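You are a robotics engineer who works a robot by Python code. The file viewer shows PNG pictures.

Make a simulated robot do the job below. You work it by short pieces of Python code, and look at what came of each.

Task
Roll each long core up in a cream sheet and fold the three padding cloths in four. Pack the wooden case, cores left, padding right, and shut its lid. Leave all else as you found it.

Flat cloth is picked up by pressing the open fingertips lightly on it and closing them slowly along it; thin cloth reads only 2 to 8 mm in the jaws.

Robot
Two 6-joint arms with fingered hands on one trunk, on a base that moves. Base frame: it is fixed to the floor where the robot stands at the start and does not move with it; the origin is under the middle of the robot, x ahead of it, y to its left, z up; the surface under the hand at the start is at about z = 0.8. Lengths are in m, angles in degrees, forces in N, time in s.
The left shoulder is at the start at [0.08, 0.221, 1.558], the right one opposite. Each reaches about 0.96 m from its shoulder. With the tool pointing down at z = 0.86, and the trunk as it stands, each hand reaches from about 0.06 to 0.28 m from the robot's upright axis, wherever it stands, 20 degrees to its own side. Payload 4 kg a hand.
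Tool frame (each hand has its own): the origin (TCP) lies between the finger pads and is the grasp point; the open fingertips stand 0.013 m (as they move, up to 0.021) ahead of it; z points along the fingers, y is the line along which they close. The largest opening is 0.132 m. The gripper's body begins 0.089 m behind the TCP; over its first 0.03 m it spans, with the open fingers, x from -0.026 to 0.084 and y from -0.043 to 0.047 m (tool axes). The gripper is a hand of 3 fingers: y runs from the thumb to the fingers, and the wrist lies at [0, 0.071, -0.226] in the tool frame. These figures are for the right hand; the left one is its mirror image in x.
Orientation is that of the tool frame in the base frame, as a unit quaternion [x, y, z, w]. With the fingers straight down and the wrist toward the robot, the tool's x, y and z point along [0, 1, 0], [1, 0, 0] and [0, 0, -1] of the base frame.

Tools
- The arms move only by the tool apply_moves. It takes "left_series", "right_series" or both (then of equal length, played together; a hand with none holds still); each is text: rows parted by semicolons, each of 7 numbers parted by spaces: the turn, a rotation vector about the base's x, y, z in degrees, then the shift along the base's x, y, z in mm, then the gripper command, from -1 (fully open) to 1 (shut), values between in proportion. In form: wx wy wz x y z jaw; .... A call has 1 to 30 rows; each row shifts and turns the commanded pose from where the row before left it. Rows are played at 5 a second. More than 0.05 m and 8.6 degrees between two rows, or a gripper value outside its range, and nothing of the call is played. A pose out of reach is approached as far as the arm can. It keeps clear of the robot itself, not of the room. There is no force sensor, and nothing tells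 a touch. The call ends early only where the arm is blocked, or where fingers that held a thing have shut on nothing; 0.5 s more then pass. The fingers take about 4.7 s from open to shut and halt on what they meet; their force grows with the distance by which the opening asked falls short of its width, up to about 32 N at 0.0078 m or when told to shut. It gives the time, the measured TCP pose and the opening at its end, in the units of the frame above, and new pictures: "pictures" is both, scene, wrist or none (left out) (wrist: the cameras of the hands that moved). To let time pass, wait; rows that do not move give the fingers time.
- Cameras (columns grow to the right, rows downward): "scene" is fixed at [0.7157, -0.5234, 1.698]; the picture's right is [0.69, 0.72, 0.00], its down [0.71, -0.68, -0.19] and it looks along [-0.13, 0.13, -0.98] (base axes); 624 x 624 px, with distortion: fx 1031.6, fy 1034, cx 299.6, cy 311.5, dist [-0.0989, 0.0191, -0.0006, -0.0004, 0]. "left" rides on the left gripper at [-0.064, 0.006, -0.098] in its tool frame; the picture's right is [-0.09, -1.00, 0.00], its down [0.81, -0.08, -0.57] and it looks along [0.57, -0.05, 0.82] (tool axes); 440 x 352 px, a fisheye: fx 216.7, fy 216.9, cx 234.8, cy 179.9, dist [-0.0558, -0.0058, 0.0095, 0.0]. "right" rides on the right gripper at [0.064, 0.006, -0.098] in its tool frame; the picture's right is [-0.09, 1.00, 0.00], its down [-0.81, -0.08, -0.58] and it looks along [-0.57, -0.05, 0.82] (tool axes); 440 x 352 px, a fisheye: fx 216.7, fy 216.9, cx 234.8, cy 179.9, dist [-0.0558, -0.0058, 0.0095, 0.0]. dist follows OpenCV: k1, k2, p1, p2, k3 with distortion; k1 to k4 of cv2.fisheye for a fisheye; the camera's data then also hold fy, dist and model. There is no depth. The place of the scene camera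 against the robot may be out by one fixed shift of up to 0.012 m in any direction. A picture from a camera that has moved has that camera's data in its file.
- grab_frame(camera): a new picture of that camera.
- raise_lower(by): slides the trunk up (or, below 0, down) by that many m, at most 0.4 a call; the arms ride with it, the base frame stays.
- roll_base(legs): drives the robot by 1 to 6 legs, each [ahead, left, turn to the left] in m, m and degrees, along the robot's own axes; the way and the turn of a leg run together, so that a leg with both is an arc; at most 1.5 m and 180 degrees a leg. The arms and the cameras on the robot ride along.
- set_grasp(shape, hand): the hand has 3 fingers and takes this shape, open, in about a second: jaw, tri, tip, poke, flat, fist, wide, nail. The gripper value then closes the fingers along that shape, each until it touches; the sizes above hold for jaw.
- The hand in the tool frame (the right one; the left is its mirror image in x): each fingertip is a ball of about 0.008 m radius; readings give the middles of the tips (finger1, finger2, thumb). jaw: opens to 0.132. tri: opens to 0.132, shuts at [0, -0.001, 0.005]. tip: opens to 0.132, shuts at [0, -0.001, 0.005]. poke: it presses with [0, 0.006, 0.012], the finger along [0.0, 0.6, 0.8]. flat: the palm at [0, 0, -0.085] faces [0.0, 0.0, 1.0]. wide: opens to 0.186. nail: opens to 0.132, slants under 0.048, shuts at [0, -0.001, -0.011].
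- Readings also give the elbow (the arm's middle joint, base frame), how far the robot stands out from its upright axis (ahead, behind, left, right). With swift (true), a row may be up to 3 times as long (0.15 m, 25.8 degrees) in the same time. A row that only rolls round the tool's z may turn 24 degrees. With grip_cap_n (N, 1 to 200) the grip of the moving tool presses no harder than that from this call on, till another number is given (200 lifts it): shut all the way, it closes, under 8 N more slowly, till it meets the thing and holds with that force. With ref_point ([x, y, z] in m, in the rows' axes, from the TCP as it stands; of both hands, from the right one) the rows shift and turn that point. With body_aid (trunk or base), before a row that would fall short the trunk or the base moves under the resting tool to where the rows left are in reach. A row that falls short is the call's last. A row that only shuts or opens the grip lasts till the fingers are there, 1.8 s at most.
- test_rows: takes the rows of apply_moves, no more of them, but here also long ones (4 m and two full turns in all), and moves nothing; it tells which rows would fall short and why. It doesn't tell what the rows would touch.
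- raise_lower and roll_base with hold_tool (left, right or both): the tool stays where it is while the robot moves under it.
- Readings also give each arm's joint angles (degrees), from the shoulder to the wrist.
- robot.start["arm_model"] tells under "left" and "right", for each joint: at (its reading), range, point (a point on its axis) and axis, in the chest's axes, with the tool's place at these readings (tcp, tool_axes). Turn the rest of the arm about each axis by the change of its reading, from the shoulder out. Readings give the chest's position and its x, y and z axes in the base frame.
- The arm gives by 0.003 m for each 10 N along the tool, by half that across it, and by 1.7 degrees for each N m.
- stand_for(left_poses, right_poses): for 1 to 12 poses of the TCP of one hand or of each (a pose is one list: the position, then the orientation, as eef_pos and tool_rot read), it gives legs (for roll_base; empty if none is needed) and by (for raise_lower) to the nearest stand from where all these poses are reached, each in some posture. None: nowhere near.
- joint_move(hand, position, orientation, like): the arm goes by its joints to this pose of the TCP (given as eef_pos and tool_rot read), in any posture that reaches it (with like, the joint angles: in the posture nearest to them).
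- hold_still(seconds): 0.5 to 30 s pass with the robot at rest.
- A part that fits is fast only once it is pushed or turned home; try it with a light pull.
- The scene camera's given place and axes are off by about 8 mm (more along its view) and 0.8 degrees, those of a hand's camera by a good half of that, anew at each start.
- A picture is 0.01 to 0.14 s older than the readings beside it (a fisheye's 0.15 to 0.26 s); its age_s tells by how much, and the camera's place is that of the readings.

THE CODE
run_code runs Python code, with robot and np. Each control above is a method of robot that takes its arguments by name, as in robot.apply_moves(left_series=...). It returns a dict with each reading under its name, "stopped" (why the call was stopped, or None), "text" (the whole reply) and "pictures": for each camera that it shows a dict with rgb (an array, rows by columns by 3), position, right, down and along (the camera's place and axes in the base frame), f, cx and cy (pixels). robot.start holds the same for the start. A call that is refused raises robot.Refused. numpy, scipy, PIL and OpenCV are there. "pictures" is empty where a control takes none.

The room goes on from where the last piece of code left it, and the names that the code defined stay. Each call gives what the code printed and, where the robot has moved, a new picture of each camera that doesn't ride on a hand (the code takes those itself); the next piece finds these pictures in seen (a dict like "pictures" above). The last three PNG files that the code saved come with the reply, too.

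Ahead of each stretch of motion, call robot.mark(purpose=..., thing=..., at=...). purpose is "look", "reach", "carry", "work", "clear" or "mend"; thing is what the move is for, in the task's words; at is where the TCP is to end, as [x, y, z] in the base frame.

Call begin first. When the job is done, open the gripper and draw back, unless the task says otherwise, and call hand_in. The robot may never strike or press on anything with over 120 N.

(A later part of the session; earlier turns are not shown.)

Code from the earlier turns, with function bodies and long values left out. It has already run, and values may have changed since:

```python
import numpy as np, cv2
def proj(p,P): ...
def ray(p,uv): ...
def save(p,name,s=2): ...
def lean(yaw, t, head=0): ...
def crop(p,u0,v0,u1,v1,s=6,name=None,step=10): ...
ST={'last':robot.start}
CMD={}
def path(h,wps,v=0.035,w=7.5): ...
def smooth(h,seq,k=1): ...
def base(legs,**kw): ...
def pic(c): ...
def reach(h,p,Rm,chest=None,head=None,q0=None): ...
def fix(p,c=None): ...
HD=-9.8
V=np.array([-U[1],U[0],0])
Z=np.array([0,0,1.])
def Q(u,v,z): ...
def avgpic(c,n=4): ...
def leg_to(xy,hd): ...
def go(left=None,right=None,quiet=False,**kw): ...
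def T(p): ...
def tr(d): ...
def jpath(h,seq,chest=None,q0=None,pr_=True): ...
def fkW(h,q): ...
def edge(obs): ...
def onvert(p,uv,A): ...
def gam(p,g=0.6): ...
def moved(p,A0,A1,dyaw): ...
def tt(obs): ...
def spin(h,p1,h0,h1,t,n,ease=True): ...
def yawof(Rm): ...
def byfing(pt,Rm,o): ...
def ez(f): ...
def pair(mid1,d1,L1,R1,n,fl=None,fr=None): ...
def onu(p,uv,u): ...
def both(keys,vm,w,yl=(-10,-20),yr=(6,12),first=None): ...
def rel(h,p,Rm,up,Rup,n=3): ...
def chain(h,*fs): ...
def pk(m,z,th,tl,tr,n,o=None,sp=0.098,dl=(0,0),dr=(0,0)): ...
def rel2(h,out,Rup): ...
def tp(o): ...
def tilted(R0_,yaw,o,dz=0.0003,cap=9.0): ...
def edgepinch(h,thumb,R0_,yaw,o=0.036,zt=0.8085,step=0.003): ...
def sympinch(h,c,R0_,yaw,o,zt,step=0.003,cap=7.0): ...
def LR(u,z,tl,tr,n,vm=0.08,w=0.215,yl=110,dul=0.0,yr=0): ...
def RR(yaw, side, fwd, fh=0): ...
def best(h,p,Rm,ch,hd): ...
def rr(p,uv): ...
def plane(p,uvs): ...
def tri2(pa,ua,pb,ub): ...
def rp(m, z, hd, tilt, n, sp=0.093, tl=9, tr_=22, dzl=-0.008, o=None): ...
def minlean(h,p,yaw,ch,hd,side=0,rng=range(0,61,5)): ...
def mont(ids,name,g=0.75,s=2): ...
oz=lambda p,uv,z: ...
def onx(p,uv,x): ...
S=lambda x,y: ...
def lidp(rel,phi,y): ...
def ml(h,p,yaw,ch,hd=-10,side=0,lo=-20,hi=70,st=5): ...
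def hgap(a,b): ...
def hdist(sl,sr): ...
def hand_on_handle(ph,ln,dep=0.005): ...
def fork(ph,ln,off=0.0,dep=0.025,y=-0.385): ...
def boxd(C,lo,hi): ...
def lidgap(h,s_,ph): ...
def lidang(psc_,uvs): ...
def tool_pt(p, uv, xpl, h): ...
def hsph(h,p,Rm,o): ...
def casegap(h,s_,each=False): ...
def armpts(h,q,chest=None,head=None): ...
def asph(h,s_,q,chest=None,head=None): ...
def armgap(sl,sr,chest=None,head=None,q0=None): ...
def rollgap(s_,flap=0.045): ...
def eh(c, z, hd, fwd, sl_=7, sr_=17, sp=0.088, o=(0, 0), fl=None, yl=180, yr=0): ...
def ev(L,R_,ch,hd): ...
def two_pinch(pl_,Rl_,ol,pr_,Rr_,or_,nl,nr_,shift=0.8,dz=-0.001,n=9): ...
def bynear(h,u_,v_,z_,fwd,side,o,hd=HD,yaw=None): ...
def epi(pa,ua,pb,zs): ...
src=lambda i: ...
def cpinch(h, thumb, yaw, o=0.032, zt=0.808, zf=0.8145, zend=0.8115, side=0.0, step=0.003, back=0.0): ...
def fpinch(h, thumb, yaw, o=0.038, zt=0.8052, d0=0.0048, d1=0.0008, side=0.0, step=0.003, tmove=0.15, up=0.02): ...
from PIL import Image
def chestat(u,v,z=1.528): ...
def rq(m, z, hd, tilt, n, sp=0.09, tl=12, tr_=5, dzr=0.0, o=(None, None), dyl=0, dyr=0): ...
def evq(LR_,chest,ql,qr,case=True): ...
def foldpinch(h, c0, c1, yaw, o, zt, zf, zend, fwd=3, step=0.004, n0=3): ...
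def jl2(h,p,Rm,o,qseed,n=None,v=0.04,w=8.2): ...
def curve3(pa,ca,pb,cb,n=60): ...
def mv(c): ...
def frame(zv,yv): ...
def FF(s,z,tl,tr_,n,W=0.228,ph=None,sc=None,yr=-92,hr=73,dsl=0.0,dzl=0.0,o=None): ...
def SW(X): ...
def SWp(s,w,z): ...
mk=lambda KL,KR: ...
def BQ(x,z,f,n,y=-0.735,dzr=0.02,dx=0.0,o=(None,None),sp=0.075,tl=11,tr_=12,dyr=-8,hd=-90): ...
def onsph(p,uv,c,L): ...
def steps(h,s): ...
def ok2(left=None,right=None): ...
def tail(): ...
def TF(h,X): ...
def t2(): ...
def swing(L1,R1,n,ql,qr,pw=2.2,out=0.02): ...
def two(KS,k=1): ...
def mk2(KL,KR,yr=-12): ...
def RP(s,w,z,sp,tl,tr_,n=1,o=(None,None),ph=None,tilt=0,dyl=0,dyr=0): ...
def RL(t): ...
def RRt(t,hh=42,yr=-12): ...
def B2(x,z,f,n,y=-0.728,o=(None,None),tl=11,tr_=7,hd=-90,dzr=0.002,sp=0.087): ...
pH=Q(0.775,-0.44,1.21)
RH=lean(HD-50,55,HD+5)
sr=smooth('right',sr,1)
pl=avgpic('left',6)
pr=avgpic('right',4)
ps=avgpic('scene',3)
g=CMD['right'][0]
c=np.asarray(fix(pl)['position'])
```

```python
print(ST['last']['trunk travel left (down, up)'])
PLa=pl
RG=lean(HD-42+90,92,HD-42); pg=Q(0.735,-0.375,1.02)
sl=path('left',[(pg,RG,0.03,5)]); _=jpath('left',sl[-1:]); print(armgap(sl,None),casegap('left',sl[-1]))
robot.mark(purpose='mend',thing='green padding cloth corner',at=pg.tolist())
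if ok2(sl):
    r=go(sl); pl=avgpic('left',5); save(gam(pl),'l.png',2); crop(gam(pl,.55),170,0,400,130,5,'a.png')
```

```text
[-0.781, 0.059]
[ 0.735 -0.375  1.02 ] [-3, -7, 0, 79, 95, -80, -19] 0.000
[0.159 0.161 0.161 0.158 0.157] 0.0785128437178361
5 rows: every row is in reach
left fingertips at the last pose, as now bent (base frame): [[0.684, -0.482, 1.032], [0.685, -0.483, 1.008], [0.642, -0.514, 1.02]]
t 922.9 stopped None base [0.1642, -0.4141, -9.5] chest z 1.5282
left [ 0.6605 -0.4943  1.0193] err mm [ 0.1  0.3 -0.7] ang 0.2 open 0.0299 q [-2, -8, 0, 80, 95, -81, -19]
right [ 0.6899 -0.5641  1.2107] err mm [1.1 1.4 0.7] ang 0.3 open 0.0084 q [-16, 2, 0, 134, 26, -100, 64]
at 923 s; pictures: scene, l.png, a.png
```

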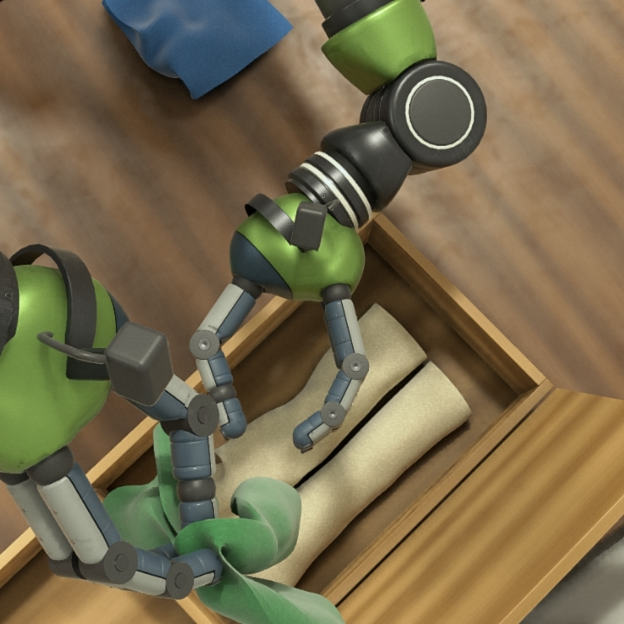

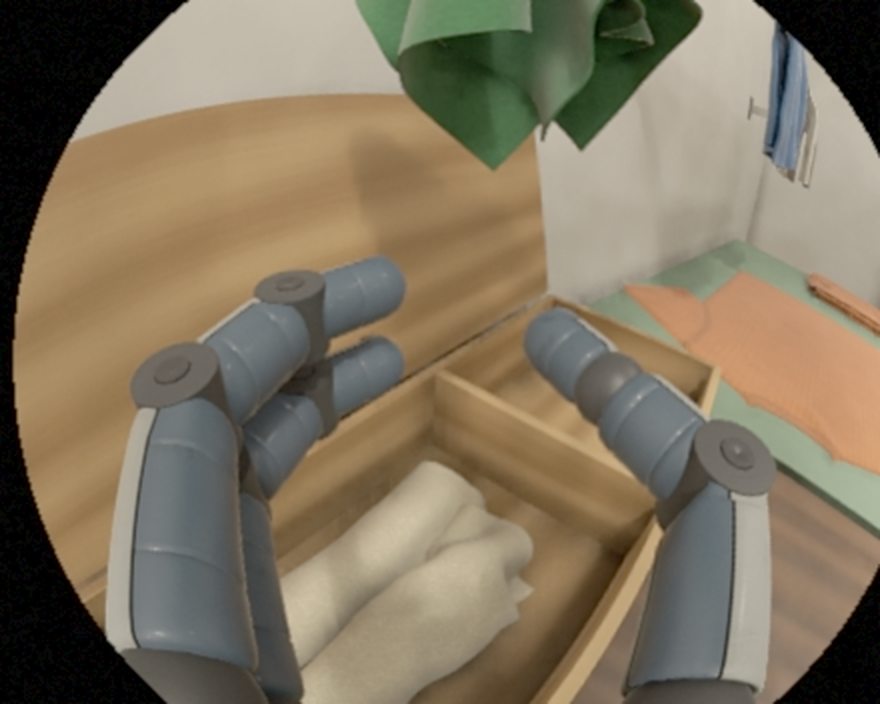

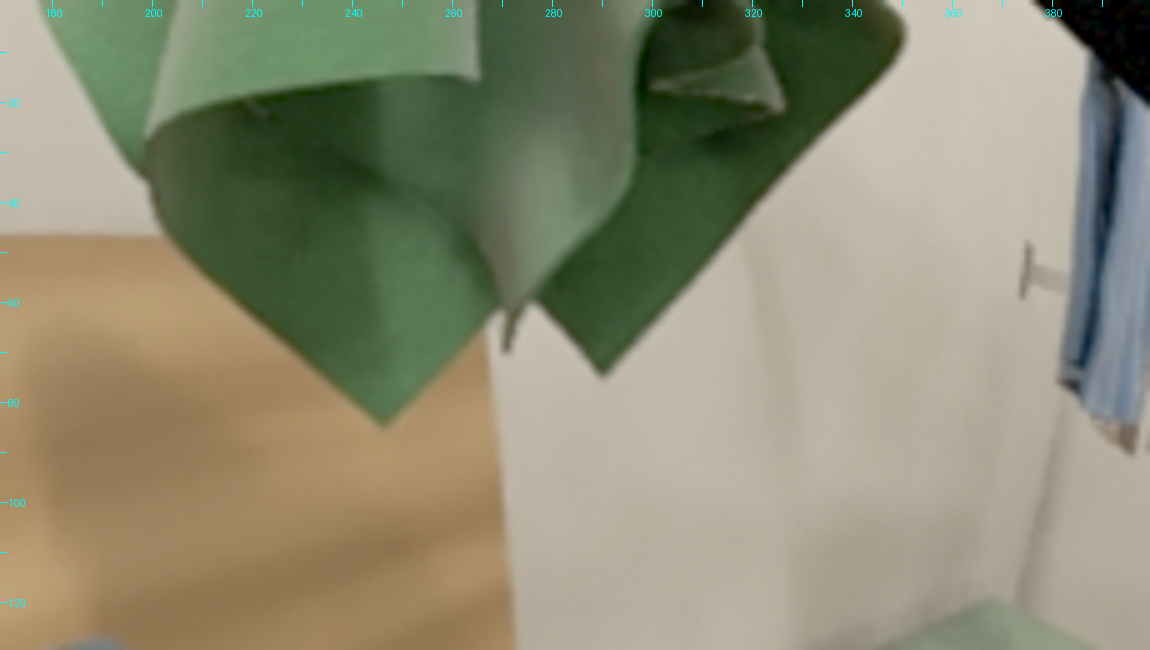

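```python
for a,b in [((273,92.5),(246.5,85)),((290,93),(271,70)),((303,87),(290.5,75)),((290,62),(265.5,15.5)),((249,70),(199,27))]:
    X,e=tri2(PLa,a,pl,b); print(b,T(X).round(3),round(e,4),TF('left',X),round(float(np.linalg.norm(X-g)),3))
print('mid corner near edge'); E=curve3(pl,[(276,58),(284,49),(294,38),(297,20)],PLa,[(290,93),(295,86),(302,82),(307,75),(308,65),(313,58),(322,49),(330,42)])
print('left corner edges'); E=curve3(pl,[(232,73),(215,58),(202,44)],PLa,[(273,92.5),(262,82),(249,71)]); E=curve3(pl,[(256,75),(266,63)],PLa,[(273,92.5),(289,80)])
```

```text
(246.5, 85) [ 0.806 -0.451  1.05 ] 0.0009 [[-0.0264 -0.0093  0.1044]] 0.163
(271, 70) [ 0.764 -0.431  1.069] 0.0008 [[-0.0474 -0.0219  0.0604]] 0.141
(290.5, 75) [ 0.78  -0.48   1.066] 0.0018 [[-0.0422 -0.048   0.1057]] 0.15
(265.5, 15.5) [ 0.761 -0.416  1.108] 0.0003 [[-0.0864 -0.0124  0.0499]] 0.106
(199, 27) [ 0.781 -0.38   1.095] 0.0004 [[-0.0732  0.0266  0.0402]] 0.13
mid corner near edge
[276.  58.] [294.  87.] [ 0.76  -0.43   1.079] 0.0
[284.  49.] [300.  83.] [ 0.753 -0.428  1.086] 0.0
[294.  38.] [309.  64.] [ 0.775 -0.472  1.102] 0.0
[297.  20.] [311.  61.] [ 0.754 -0.441  1.112] 0.0
left corner edges
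[232.  73.] [264.  84.] [ 0.813 -0.44   1.06 ] 0.0
[215.  58.] [254.  75.] [ 0.817 -0.423  1.074] 0.0
[202.  44.] [249.  71.] [ 0.802 -0.399  1.085] 0.0018
[256.  75.] [281.  86.] [ 0.8   -0.456  1.061] 0.0002
[266.  63.] [288.  81.] [ 0.788 -0.454  1.074] 0.0001
at 923 s; pictures: none, as the robot has not moved
```

```python
X=Q(0.764,-0.431,1.069)
RG=lean(HD-40+90,112,HD-40); zv=RG[:,2]; pT=X+0.017*Z-0.004*zv; pg=pT-0.04*zv
sl=path('left',[(pg,RG,0.026,5)]); _=jpath('left',sl[-1:]+[(pT,RG,0)]); print(armgap(sl+[(pT,RG,0.02)],None),casegap('left',sl[-1]))
if ok2(sl):
    r=go(sl); PLb=pl; pl=avgpic('left',5); save(gam(pl),'l.png',2); crop(gam(pl,.55),160,20,340,210,5,'a.png'); print(proj(pl,X))
```

```text
[ 0.733 -0.405  1.07 ] [-11, -3, 0, 71, 113, -80, -42] 0.000
[ 0.761 -0.429  1.085] [-14, 1, 0, 69, 114, -77, -41] 0.000
[0.154 0.146 0.135 0.124 0.113 0.091] 0.0462306496676635
5 rows: every row is in reach
left fingertips at the last pose, as now bent (base frame): [[0.671, -0.508, 1.082], [0.677, -0.515, 1.06], [0.638, -0.542, 1.071]]
t 924.7 stopped None base [0.1641, -0.4141, -9.5] chest z 1.5282
left [ 0.6541 -0.5229  1.0687] err mm [ 0.9  0.7 -0.8] ang 0.2 open 0.0263 q [-11, -4, 0, 72, 113, -80, -42]
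right [ 0.6899 -0.5642  1.2107] err mm [1.1 1.3 0.7] ang 0.3 open 0.0084 q [-16, 2, 0, 134, 26, -100, 64]
[233.62888521 160.970625  ]
at 925 s; pictures: scene, l.png, a.png
```

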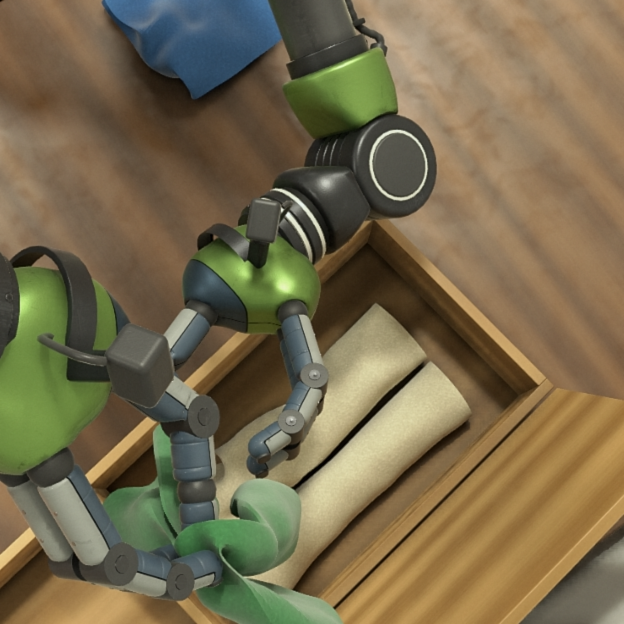

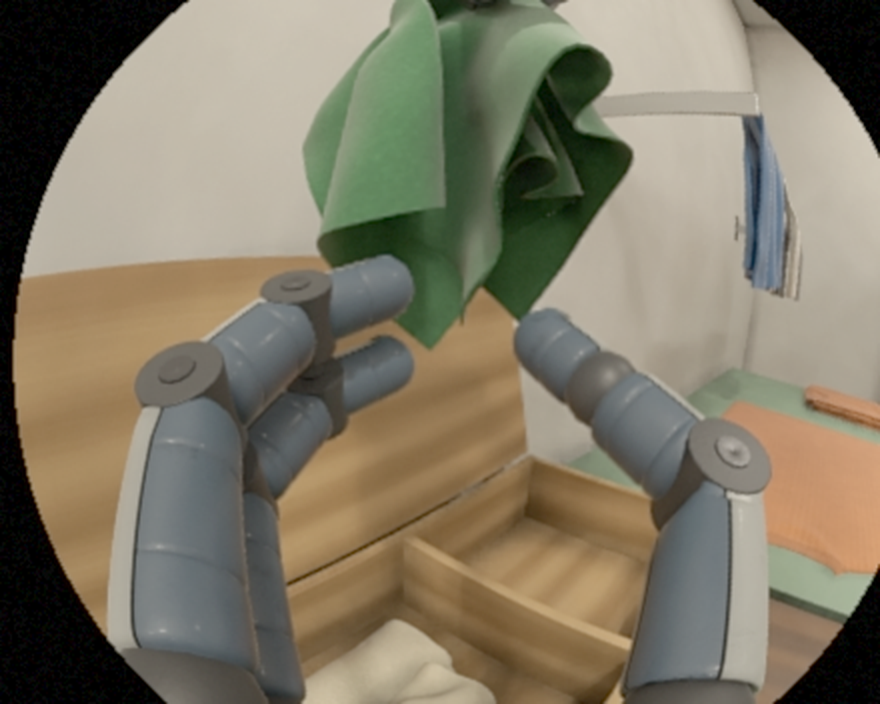

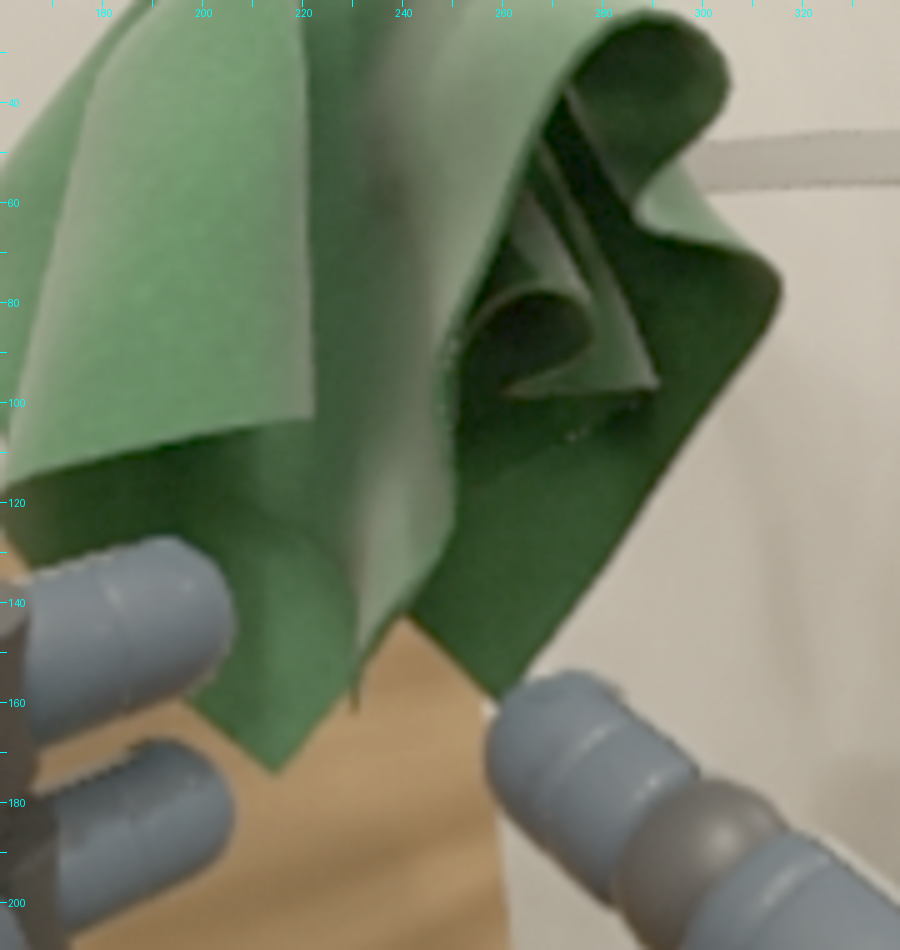

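```python
X,e=tri2(PLb,(271,70),pl,(230.5,162)); print(T(X).round(3),e,TF('left',X))
E=curve3(pl,[(236,146),(245,135),(250,122)],PLb,[(271,70),(276,58),(284,49),(294,38),(297,20)]); print(TF('left',E))
p0,R0_,_=CMD['left']; t=TF('left',X)[0]
pg=p0+R0_@np.array([t[0]-0.0155,t[1]-0.002,t[2]+0.003])
sl=path('left',[(pg,None,0.022,4),(None,None,0.0,5),(None,None,None,2)])
if ok2(sl): r=go(sl)
pl=avgpic('left',3); save(gam(pl),'l.png',2)
```

```text
[ 0.759 -0.425  1.07 ] 0.0004986442806422612 [[0.0124 0.0013 0.031 ]]
[236. 146.] [277.  56.] [ 0.756 -0.427  1.08 ] 0.0
[245. 135.] [285.  48.] [ 0.756 -0.433  1.088] 0.0
[250. 122.] [294.  36.] [ 0.744 -0.425  1.096] 0.0001
[[ 0.0021 -0.0014  0.0339]
 [-0.0034 -0.0069  0.0405]
 [-0.0165 -0.008   0.0303]]
11 rows: every row is in reach
left fingertips at the last pose, as now bent (base frame): [[0.689, -0.533, 1.098], [0.694, -0.541, 1.076], [0.658, -0.564, 1.086]]
t 927.8 stopped None base [0.1641, -0.4141, -9.5] chest z 1.5282
left [ 0.6729 -0.5469  1.0848] err mm [ 0.7  0.3 -0.3] ang 0.1 open 0.0077 q [-13, -1, 0, 72, 113, -77, -40]
right [ 0.6898 -0.5642  1.2106] err mm [1.  1.3 0.6] ang 0.3 open 0.0084 q [-16, 2, 0, 134, 26, -100, 64]
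at 928 s; pictures: scene, l.png
```

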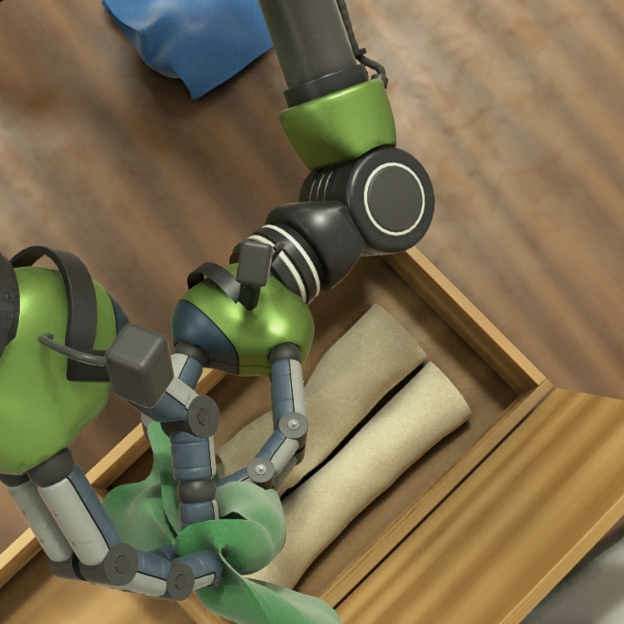

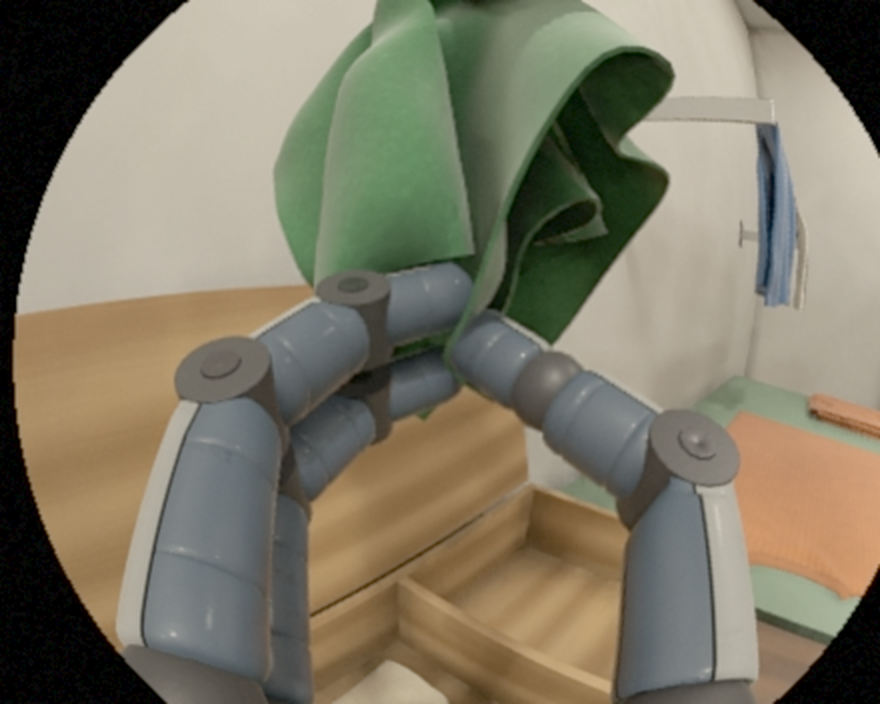

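```python
robot.mark(purpose='mend',thing='green padding cloth',at=Q(0.54,-0.34,1.22).tolist())
r=base([leg_to(Q(0.0,-0.385,0),HD)])
pl0,Rl0,_=CMD['left']; pr0,Rr0,_=CMD['right']; print(T(pl0),T(pr0))
pH=Q(0.55,-0.33,1.22); RH=lean(HD+52,58,HD-3)
pRv=Q(0.45,-0.47,1.0); RRv=lean(HD+38-90,78,HD+38)
sl=smooth('left',path('left',[(Q(0.515,-0.385,1.105),lean(HD+50,95,HD-38),None,4),(Q(0.515,-0.37,1.12),lean(HD+50,82,HD-34),None,5),(Q(0.53,-0.345,1.165),lean(HD+50,68,HD-20),None,5),(pH,RH,None,5)]),1)
sr=chain('right',lambda:path('right',[(Q(0.545,-0.455,1.175),None,None,3),(None,None,0.055,6),(Q(0.545,-0.455,1.175)-0.05*Rr0[:,2]-0.02*V,None,0.06,3)]),lambda:jl2('right',pRv,RRv,0.03,[6,-20,0,100,84,-80,-4]))
print(len(sl),len(sr),ok2(sl,sr)); print(armgap(sl,sr)); _=jpath('left',sl[::3]); _=jpath('right',sr[::3])
```

```text
t 930.6 stopped None base [-0.0699, -0.3781, -9.5] chest z 1.5282
left [ 0.4428 -0.5119  1.0846] err mm [0. 0. 0.] ang 0.0 open 0.0077 q [-13, -1, 0, 72, 113, -77, -40]
right [ 0.4594 -0.5294  1.21  ] err mm [0. 0. 0.] ang 0.0 open 0.0084 q [-16, 2, 0, 134, 26, -100, 64]
[ 0.52346886 -0.42906154  1.0846    ] [ 0.5428053 -0.4434807  1.21     ]
20 rows: every row is in reach
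left fingertips at the last pose, as now bent (base frame): [[0.494, -0.423, 1.23], [0.487, -0.406, 1.214], [0.483, -0.422, 1.218]]
right fingertips at the last pose, as now bent (base frame): [[0.372, -0.545, 1.011], [0.366, -0.546, 0.987], [0.36, -0.533, 0.999]]
19 20 True
[0.078 0.066 0.059 0.057 0.054 0.051 0.047 0.044 0.039 0.046 0.054 0.061
 0.051 0.066 0.078 0.088 0.113 0.147 0.185 0.216]
[ 0.521 -0.418  1.09 ] [-11, -4, 0, 78, 109, -75, -32] 0.000
[ 0.516 -0.387  1.104] [-6, -10, 0, 96, 94, -73, -10] 0.000
[ 0.515 -0.376  1.114] [-5, -12, 0, 105, 84, -71, 3] 0.000
[ 0.518 -0.365  1.129] [-6, -13, 0, 114, 71, -71, 18] 0.000
[ 0.527 -0.35   1.156] [-9, -11, 0, 124, 52, -74, 36] 0.000
[ 0.538 -0.339  1.187] [-14, -5, 0, 130, 36, -83, 53] 0.000
[ 0.55 -0.33  1.22] [-18, 3, 0, 132, 23, -96, 64] 0.000
[ 0.544 -0.447  1.198] [-15, 1, 0, 132, 27, -98, 62] 0.000
[ 0.545 -0.455  1.175] [-13, -1, 0, 130, 27, -94, 59] 0.000
[ 0.545 -0.455  1.175] [-13, -1, 0, 130, 27, -94, 59] 0.000
[ 0.531 -0.463  1.185] [-13, -2, 0, 133, 28, -96, 59] 0.000
[ 0.505 -0.469  1.165] [-8, -6, 0, 134, 36, -99, 52] 0.000
[ 0.487 -0.452  1.071] [1, -11, 0, 117, 55, -95, 27] 0.000
[ 0.459 -0.459  1.014] [11, -16, 0, 100, 74, -91, 3] 0.000
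at 931 s; pictures: scene
```

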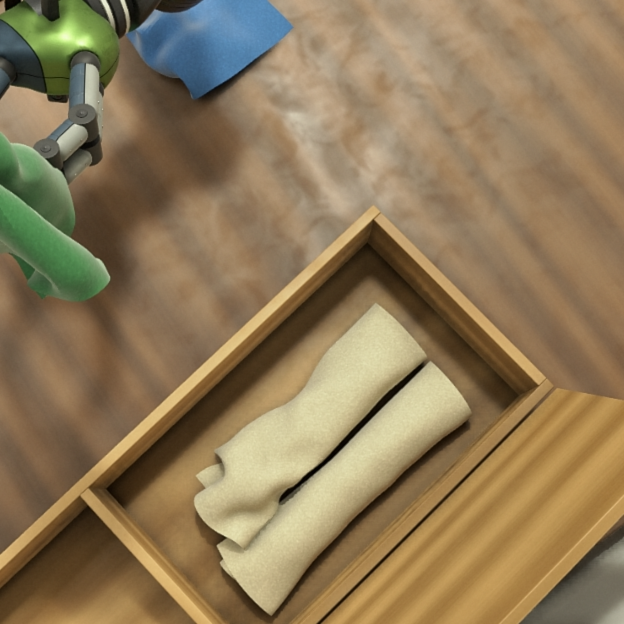

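```python
sl=smooth('left',path('left',[(Q(0.515,-0.375,1.12),lean(HD+50,92,HD-38),None,4),(Q(0.515,-0.36,1.145),lean(HD+50,78,HD-32),None,5),(Q(0.53,-0.34,1.185),lean(HD+50,66,HD-18),None,5),(pH,RH,None,5)]),1)
pq=Q(0.555,-0.465,1.14)
sr=chain('right',lambda:path('right',[(pq,None,None,4),(None,None,0.055,6),(pq-0.045*Rr0[:,2]-0.03*V,None,0.06,3)]),lambda:jl2('right',pRv,RRv,0.03,[6,-20,0,100,84,-80,-4]))
g=armgap(sl,sr); print(g)
if ok2(sl,sr) and g.min()>0.015:
    r=go(sl,sr); robot.hold_still(seconds=1.5)
    pl=avgpic('left',3); pr=avgpic('right',3); ps=pic('scene')
    save(gam(pl),'l.png',2); save(gam(pr),'r.png',2)
```

```text
[0.07  0.053 0.045 0.041 0.041 0.039 0.037 0.036 0.036 0.038 0.052 0.064
 0.078 0.09  0.085 0.093 0.111 0.136 0.165 0.19  0.216]
21 rows: every row is in reach
left fingertips at the last pose, as now bent (base frame): [[0.494, -0.423, 1.23], [0.487, -0.406, 1.214], [0.482, -0.422, 1.218]]
right fingertips at the last pose, as now bent (base frame): [[0.372, -0.545, 1.011], [0.366, -0.546, 0.988], [0.36, -0.534, 1.0]]
t 936.1 stopped None base [-0.0699, -0.3782, -9.5] chest z 1.5283
left [ 0.4857 -0.4184  1.2205] err mm [-0.1  0.4  0.5] ang 0.4 open 0.0077 q [-18, 3, 0, 133, 24, -97, 64]
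right [ 0.363  -0.5397  1.0009] err mm [-0.4  0.   0.9] ang 0.3 open 0.028 q [13, -18, 0, 95, 81, -90, -5]
at 942 s; pictures: scene, l.png, r.png
```

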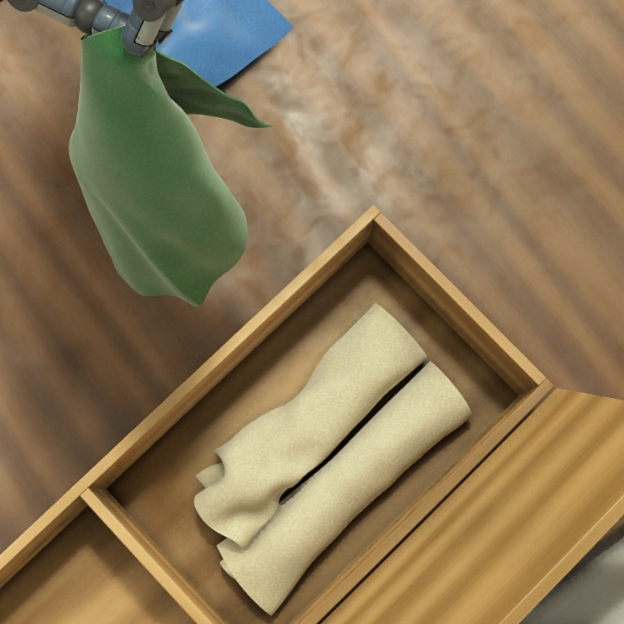

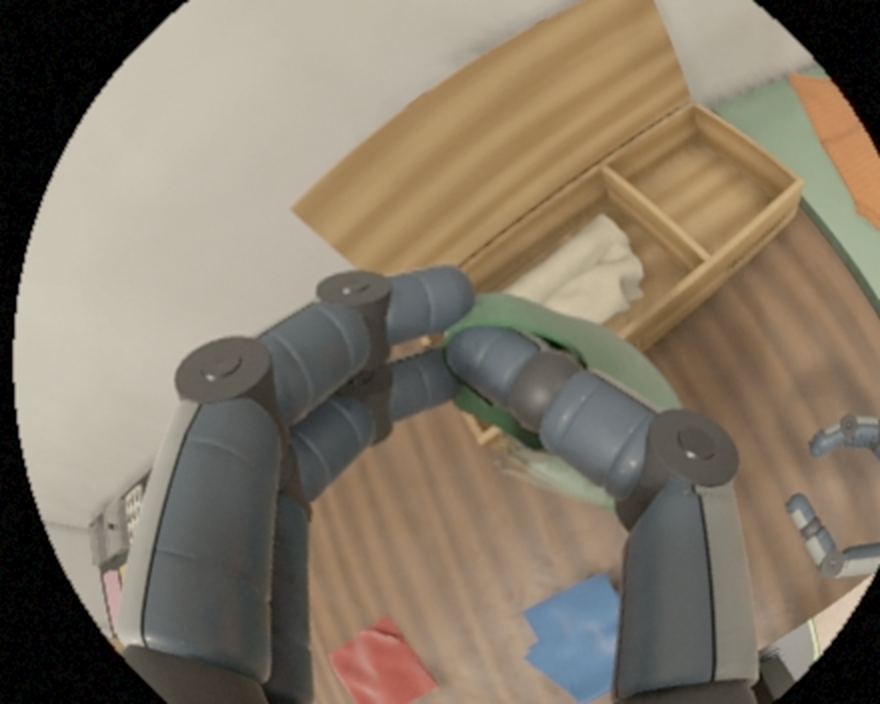

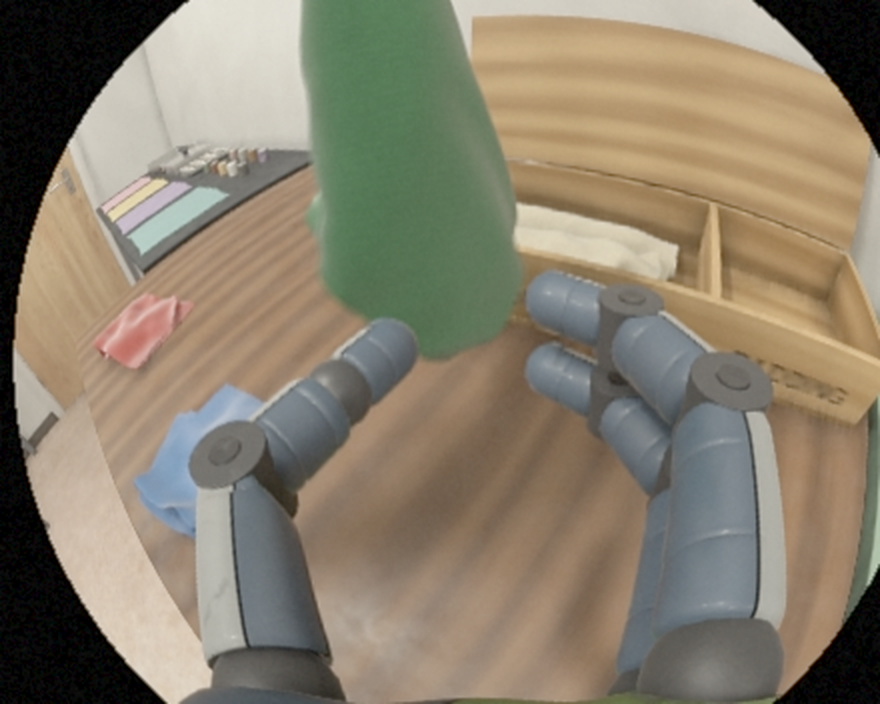

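```python
pl=avgpic('left',6); ps=avgpic('scene',3)
crop(gam(pl,.55),205,130,350,270,7,'a.png'); crop(gam(ps,.5),40,0,300,320,3,'c.png',step=20)
g=CMD['left'][0]
for uv in [(272,126),(200,304),(247,235),(70,150),(140,295)]: print(uv,[T(oz(ps,uv,z)).round(3).tolist() for z in (1.05,1.0,0.95,0.88)])
print(T(g),T(tri2(ps,(272,126),pl,(246,229))[0]),tri2(ps,(272,126),pl,(246,229))[1])
```

```text
(272, 126) [[0.579, -0.271, 1.05], [0.562, -0.262, 1.0], [0.546, -0.252, 0.95], [0.522, -0.239, 0.88]]
(200, 304) [[0.653, -0.376, 1.05], [0.642, -0.374, 1.0], [0.631, -0.373, 0.95], [0.616, -0.371, 0.88]]
(247, 235) [[0.632, -0.326, 1.05], [0.62, -0.321, 1.0], [0.607, -0.315, 0.95], [0.589, -0.308, 0.88]]
(70, 150) [[0.518, -0.391, 1.05], [0.496, -0.391, 1.0], [0.475, -0.391, 0.95], [0.445, -0.391, 0.88]]
(140, 295) [[0.627, -0.405, 1.05], [0.614, -0.406, 1.0], [0.601, -0.406, 0.95], [0.583, -0.408, 0.88]]
[ 0.55 -0.33  1.22] [ 0.56864057 -0.26401374  1.02673412] 0.004586870300771542
at 944 s; pictures: a.png, c.png
```

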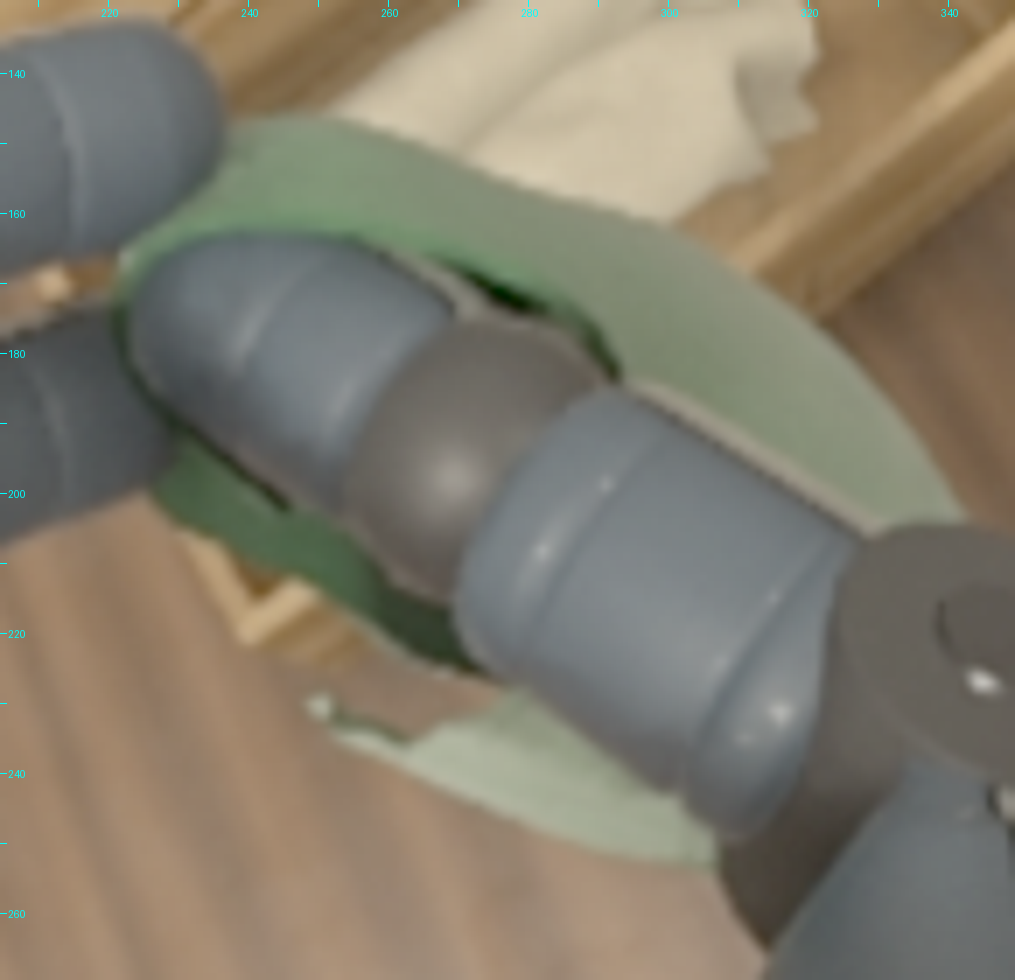

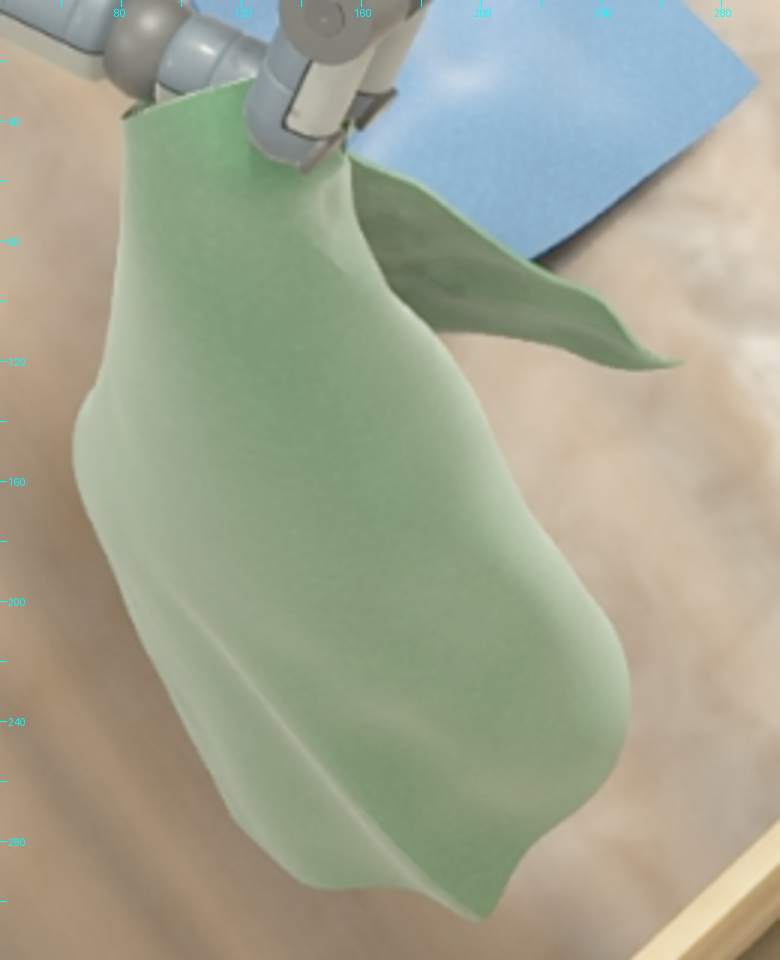

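```python
pH=Q(0.56,-0.325,1.215); RH=lean(HD-135,30,HD-45)
sl=jl2('left',pH,RH,None,[-40,0,0,125,-50,-85,-95],w=7)
sl=smooth('left',sl,1)
print(len(sl),armgap(sl,None).min()); _=jpath('left',sl[::3]+sl[-1:])
robot.mark(purpose='mend',thing='green padding cloth',at=pH.tolist())
if ok2(sl):
    r=go(sl); robot.hold_still(seconds=2)
    pl=avgpic('left',2); pr=avgpic('right',2); ps=pic('scene')
    save(gam(pl),'l.png',2); save(gam(pr),'r.png',2)
```

```text
27 0.222
[ 0.558 -0.331  1.229] [-19, 4, 0, 132, 21, -96, 57] 0.000
[ 0.578 -0.339  1.253] [-19, 5, 0, 131, 16, -96, 37] 0.000
[ 0.588 -0.352  1.271] [-19, 6, 0, 130, 10, -96, 17] 0.000
[ 0.592 -0.366  1.281] [-19, 8, 0, 129, 5, -96, -3] 0.000
[ 0.591 -0.379  1.281] [-20, 9, 0, 129, 0, -96, -23] 0.000
[ 0.586 -0.385  1.272] [-20, 10, 0, 128, -6, -96, -43] 0.000
[ 0.58  -0.383  1.257] [-20, 11, 0, 127, -11, -96, -63] 0.000
[ 0.572 -0.37   1.239] [-20, 12, 0, 126, -16, -96, -83] 0.000
[ 0.565 -0.346  1.223] [-21, 14, 0, 125, -22, -96, -103] 0.000
[ 0.56  -0.325  1.215] [-21, 15, 0, 125, -25, -96, -116] 0.000
27 rows: every row is in reach
left fingertips at the last pose, as now bent (base frame): [[0.485, -0.412, 1.207], [0.497, -0.429, 1.219], [0.499, -0.413, 1.215]]
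t 949.7 stopped None base [-0.0699, -0.3782, -9.5] chest z 1.5282
left [ 0.4961 -0.4154  1.2155] err mm [-0.4  0.2  0.5] ang 0.5 open 0.0043 q [-21, 14, 0, 126, -26, -97, -117]
right [ 0.3623 -0.5397  1.0004] err mm [-1.1  0.   0.4] ang 0.2 open 0.0289 q [13, -18, 0, 95, 81, -90, -5]
at 954 s; pictures: scene, l.png, r.png
```

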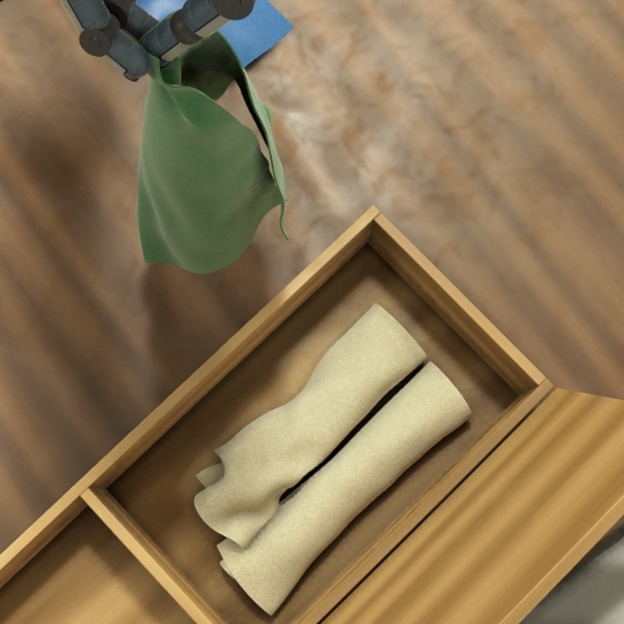

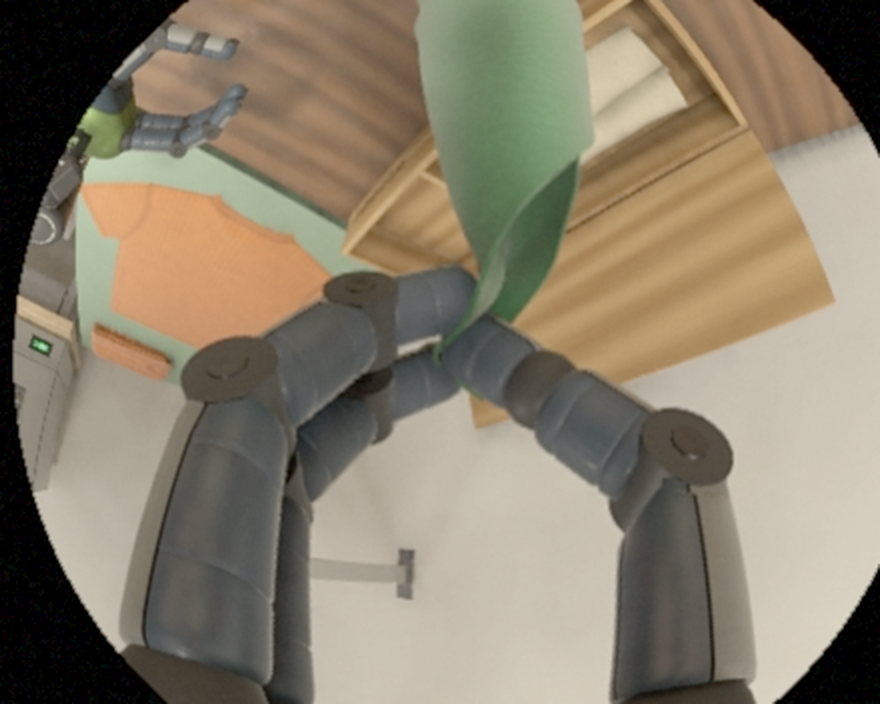

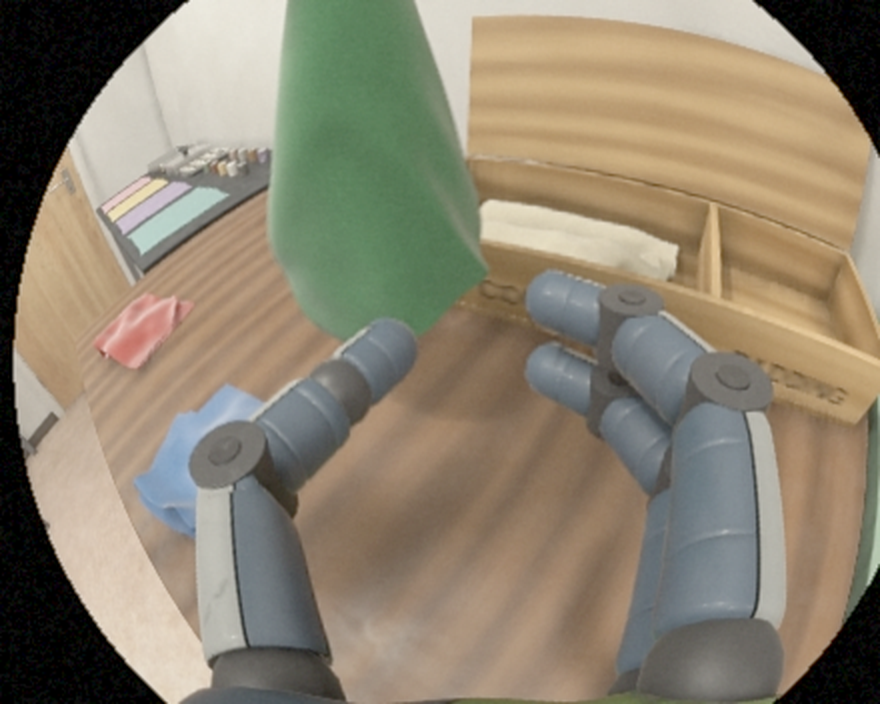

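```python
g=CMD['left'][0]; print([T(oz(ps,(287,238),z)).round(3).tolist() for z in (1.02,0.98,0.95)],[T(oz(ps,(283,195),z)).round(3).tolist() for z in (1.02,0.98)])
for yw,t,hh in [(112,25,5),(112,30,-10),(105,35,-10),(120,25,0),(120,20,-20)]:
    q,e=reach('left',Q(0.555,-0.335,1.215),lean(HD+yw,t,HD+hh),q0=[-20,10,0,125,35,-95,120]); print(yw,t,hh,np.round(q).astype(int).tolist(),round(e,4))
```

```text
[[0.641, -0.301, 1.02], [0.632, -0.296, 0.98], [0.626, -0.292, 0.95]] [[0.615, -0.287, 1.02], [0.604, -0.28, 0.98]]
112 25 5 [-18, 14, 0, 125, 22, -91, 131] 0.0002
112 30 -10 [-15, 10, 0, 127, 30, -83, 128] 0.0002
105 35 -10 [-14, 8, 0, 128, 33, -82, 119] 0.0002
120 25 0 [-18, 13, 0, 126, 20, -86, 138] 0.0
120 20 -20 [-13, 15, 0, 124, 30, -89, 141] 0.0
at 954 s; pictures: none, as the robot has not moved
```

```python
pH=Q(0.54,-0.32,1.22); RH=lean(HD+114,24,HD-5)
sl=smooth('left',jl2('left',pH,RH,None,[-17,12,0,126,25,-88,131],w=8),1)
print(len(sl),armgap(sl,None).min())
if ok2(sl):
    r=go(sl); robot.hold_still(seconds=2)
    pl=avgpic('left',2); pr=avgpic('right',2); ps=pic('scene')
    save(gam(pl),'l.png',2); save(gam(pr),'r.png',2)
```

```text
33 0.246
33 rows: every row is in reach
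left fingertips at the last pose, as now bent (base frame): [[0.487, -0.399, 1.221], [0.465, -0.404, 1.212], [0.477, -0.41, 1.221]]
t 961.9 stopped None base [-0.0699, -0.3782, -9.5] chest z 1.5282
left [ 0.4767 -0.4069  1.2204] err mm [-1.   0.3  0.4] ang 0.2 open 0.002 q [-14, 12, 0, 130, 28, -92, 134]
right [ 0.3623 -0.5395  1.0004] err mm [-1.1  0.2  0.4] ang 0.2 open 0.0289 q [13, -18, 0, 95, 81, -90, -5]
at 967 s; pictures: scene, l.png, r.png
```

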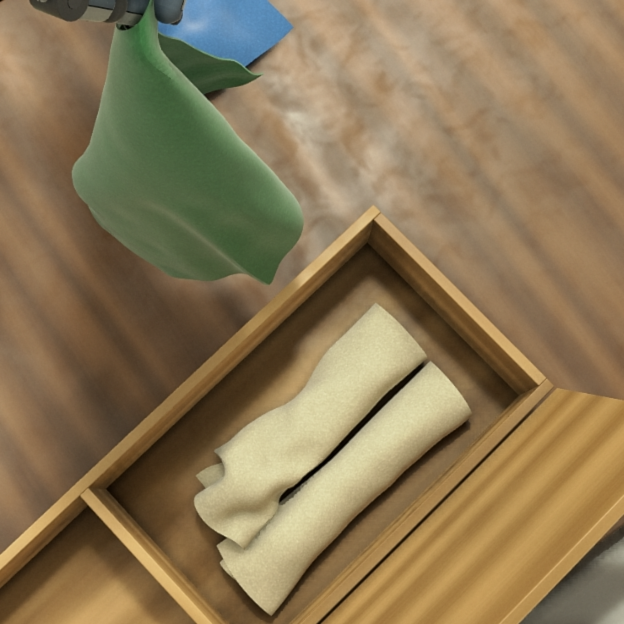

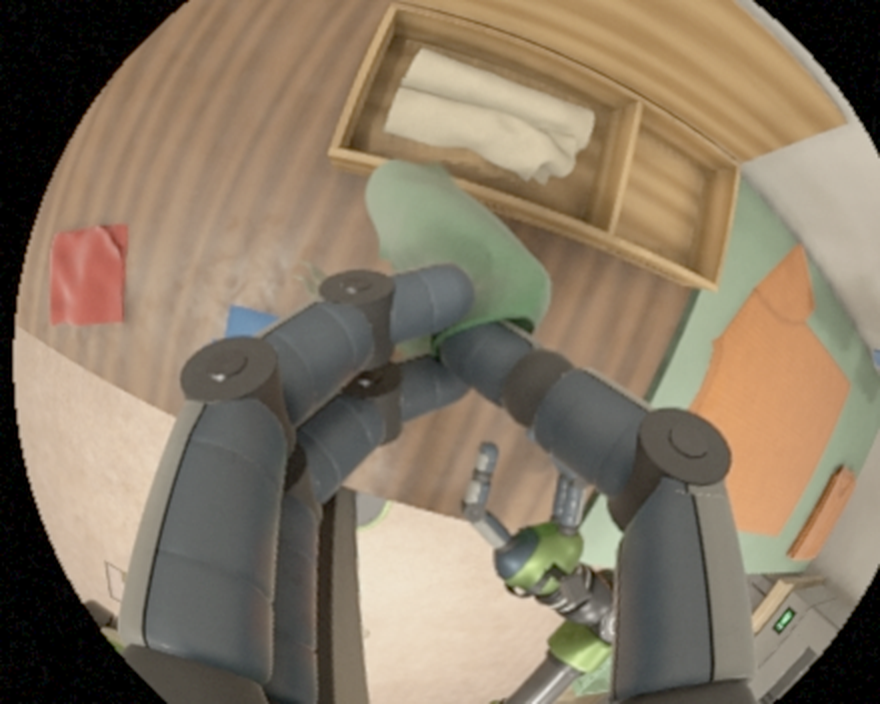

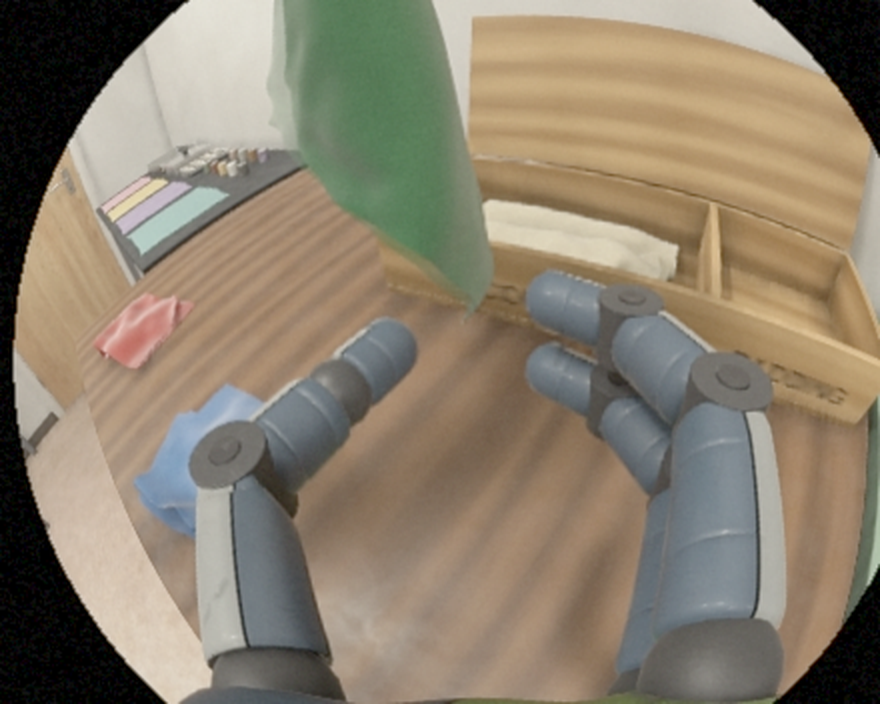

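```python
ims=[]
for k in range(6):
    ims.append(pic('scene')['rgb'][:330,:340]); robot.hold_still(seconds=0.8)
Image.fromarray(np.vstack([np.hstack(ims[:3]),np.hstack(ims[3:])])).save('c.png')
```

```text
at 980 s; pictures: scene, c.png
```

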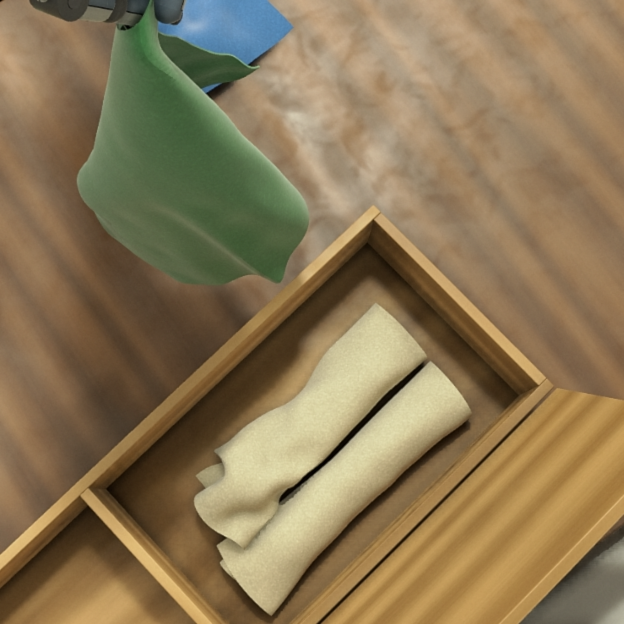

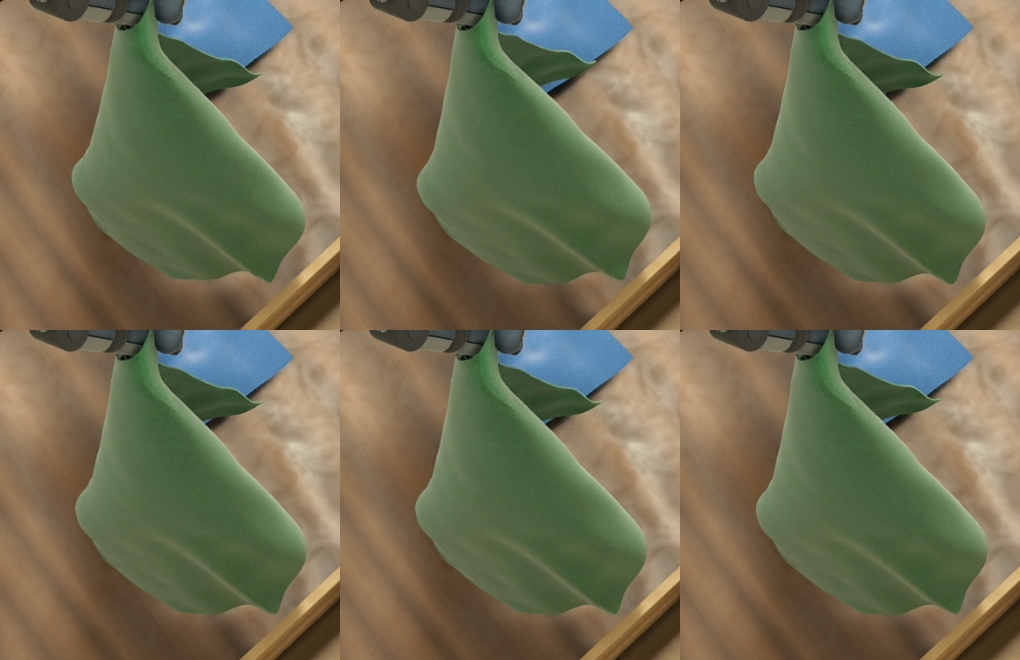

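```python
pr=avgpic('right',5); ps=avgpic('scene',3)
crop(gam(pr,.55),170,60,270,175,8,'a.png'); crop(gam(ps,.5),150,170,330,300,5,'c.png')
X,e=tri2(pr,(233,161),ps,(280,282)); print(T(X).round(3),e,np.linalg.norm(X-CMD['left'][0]))
```

```text
[ 0.623 -0.304  0.798] 0.012854543214173281 0.43018722980188295
at 984 s; pictures: a.png, c.png
```

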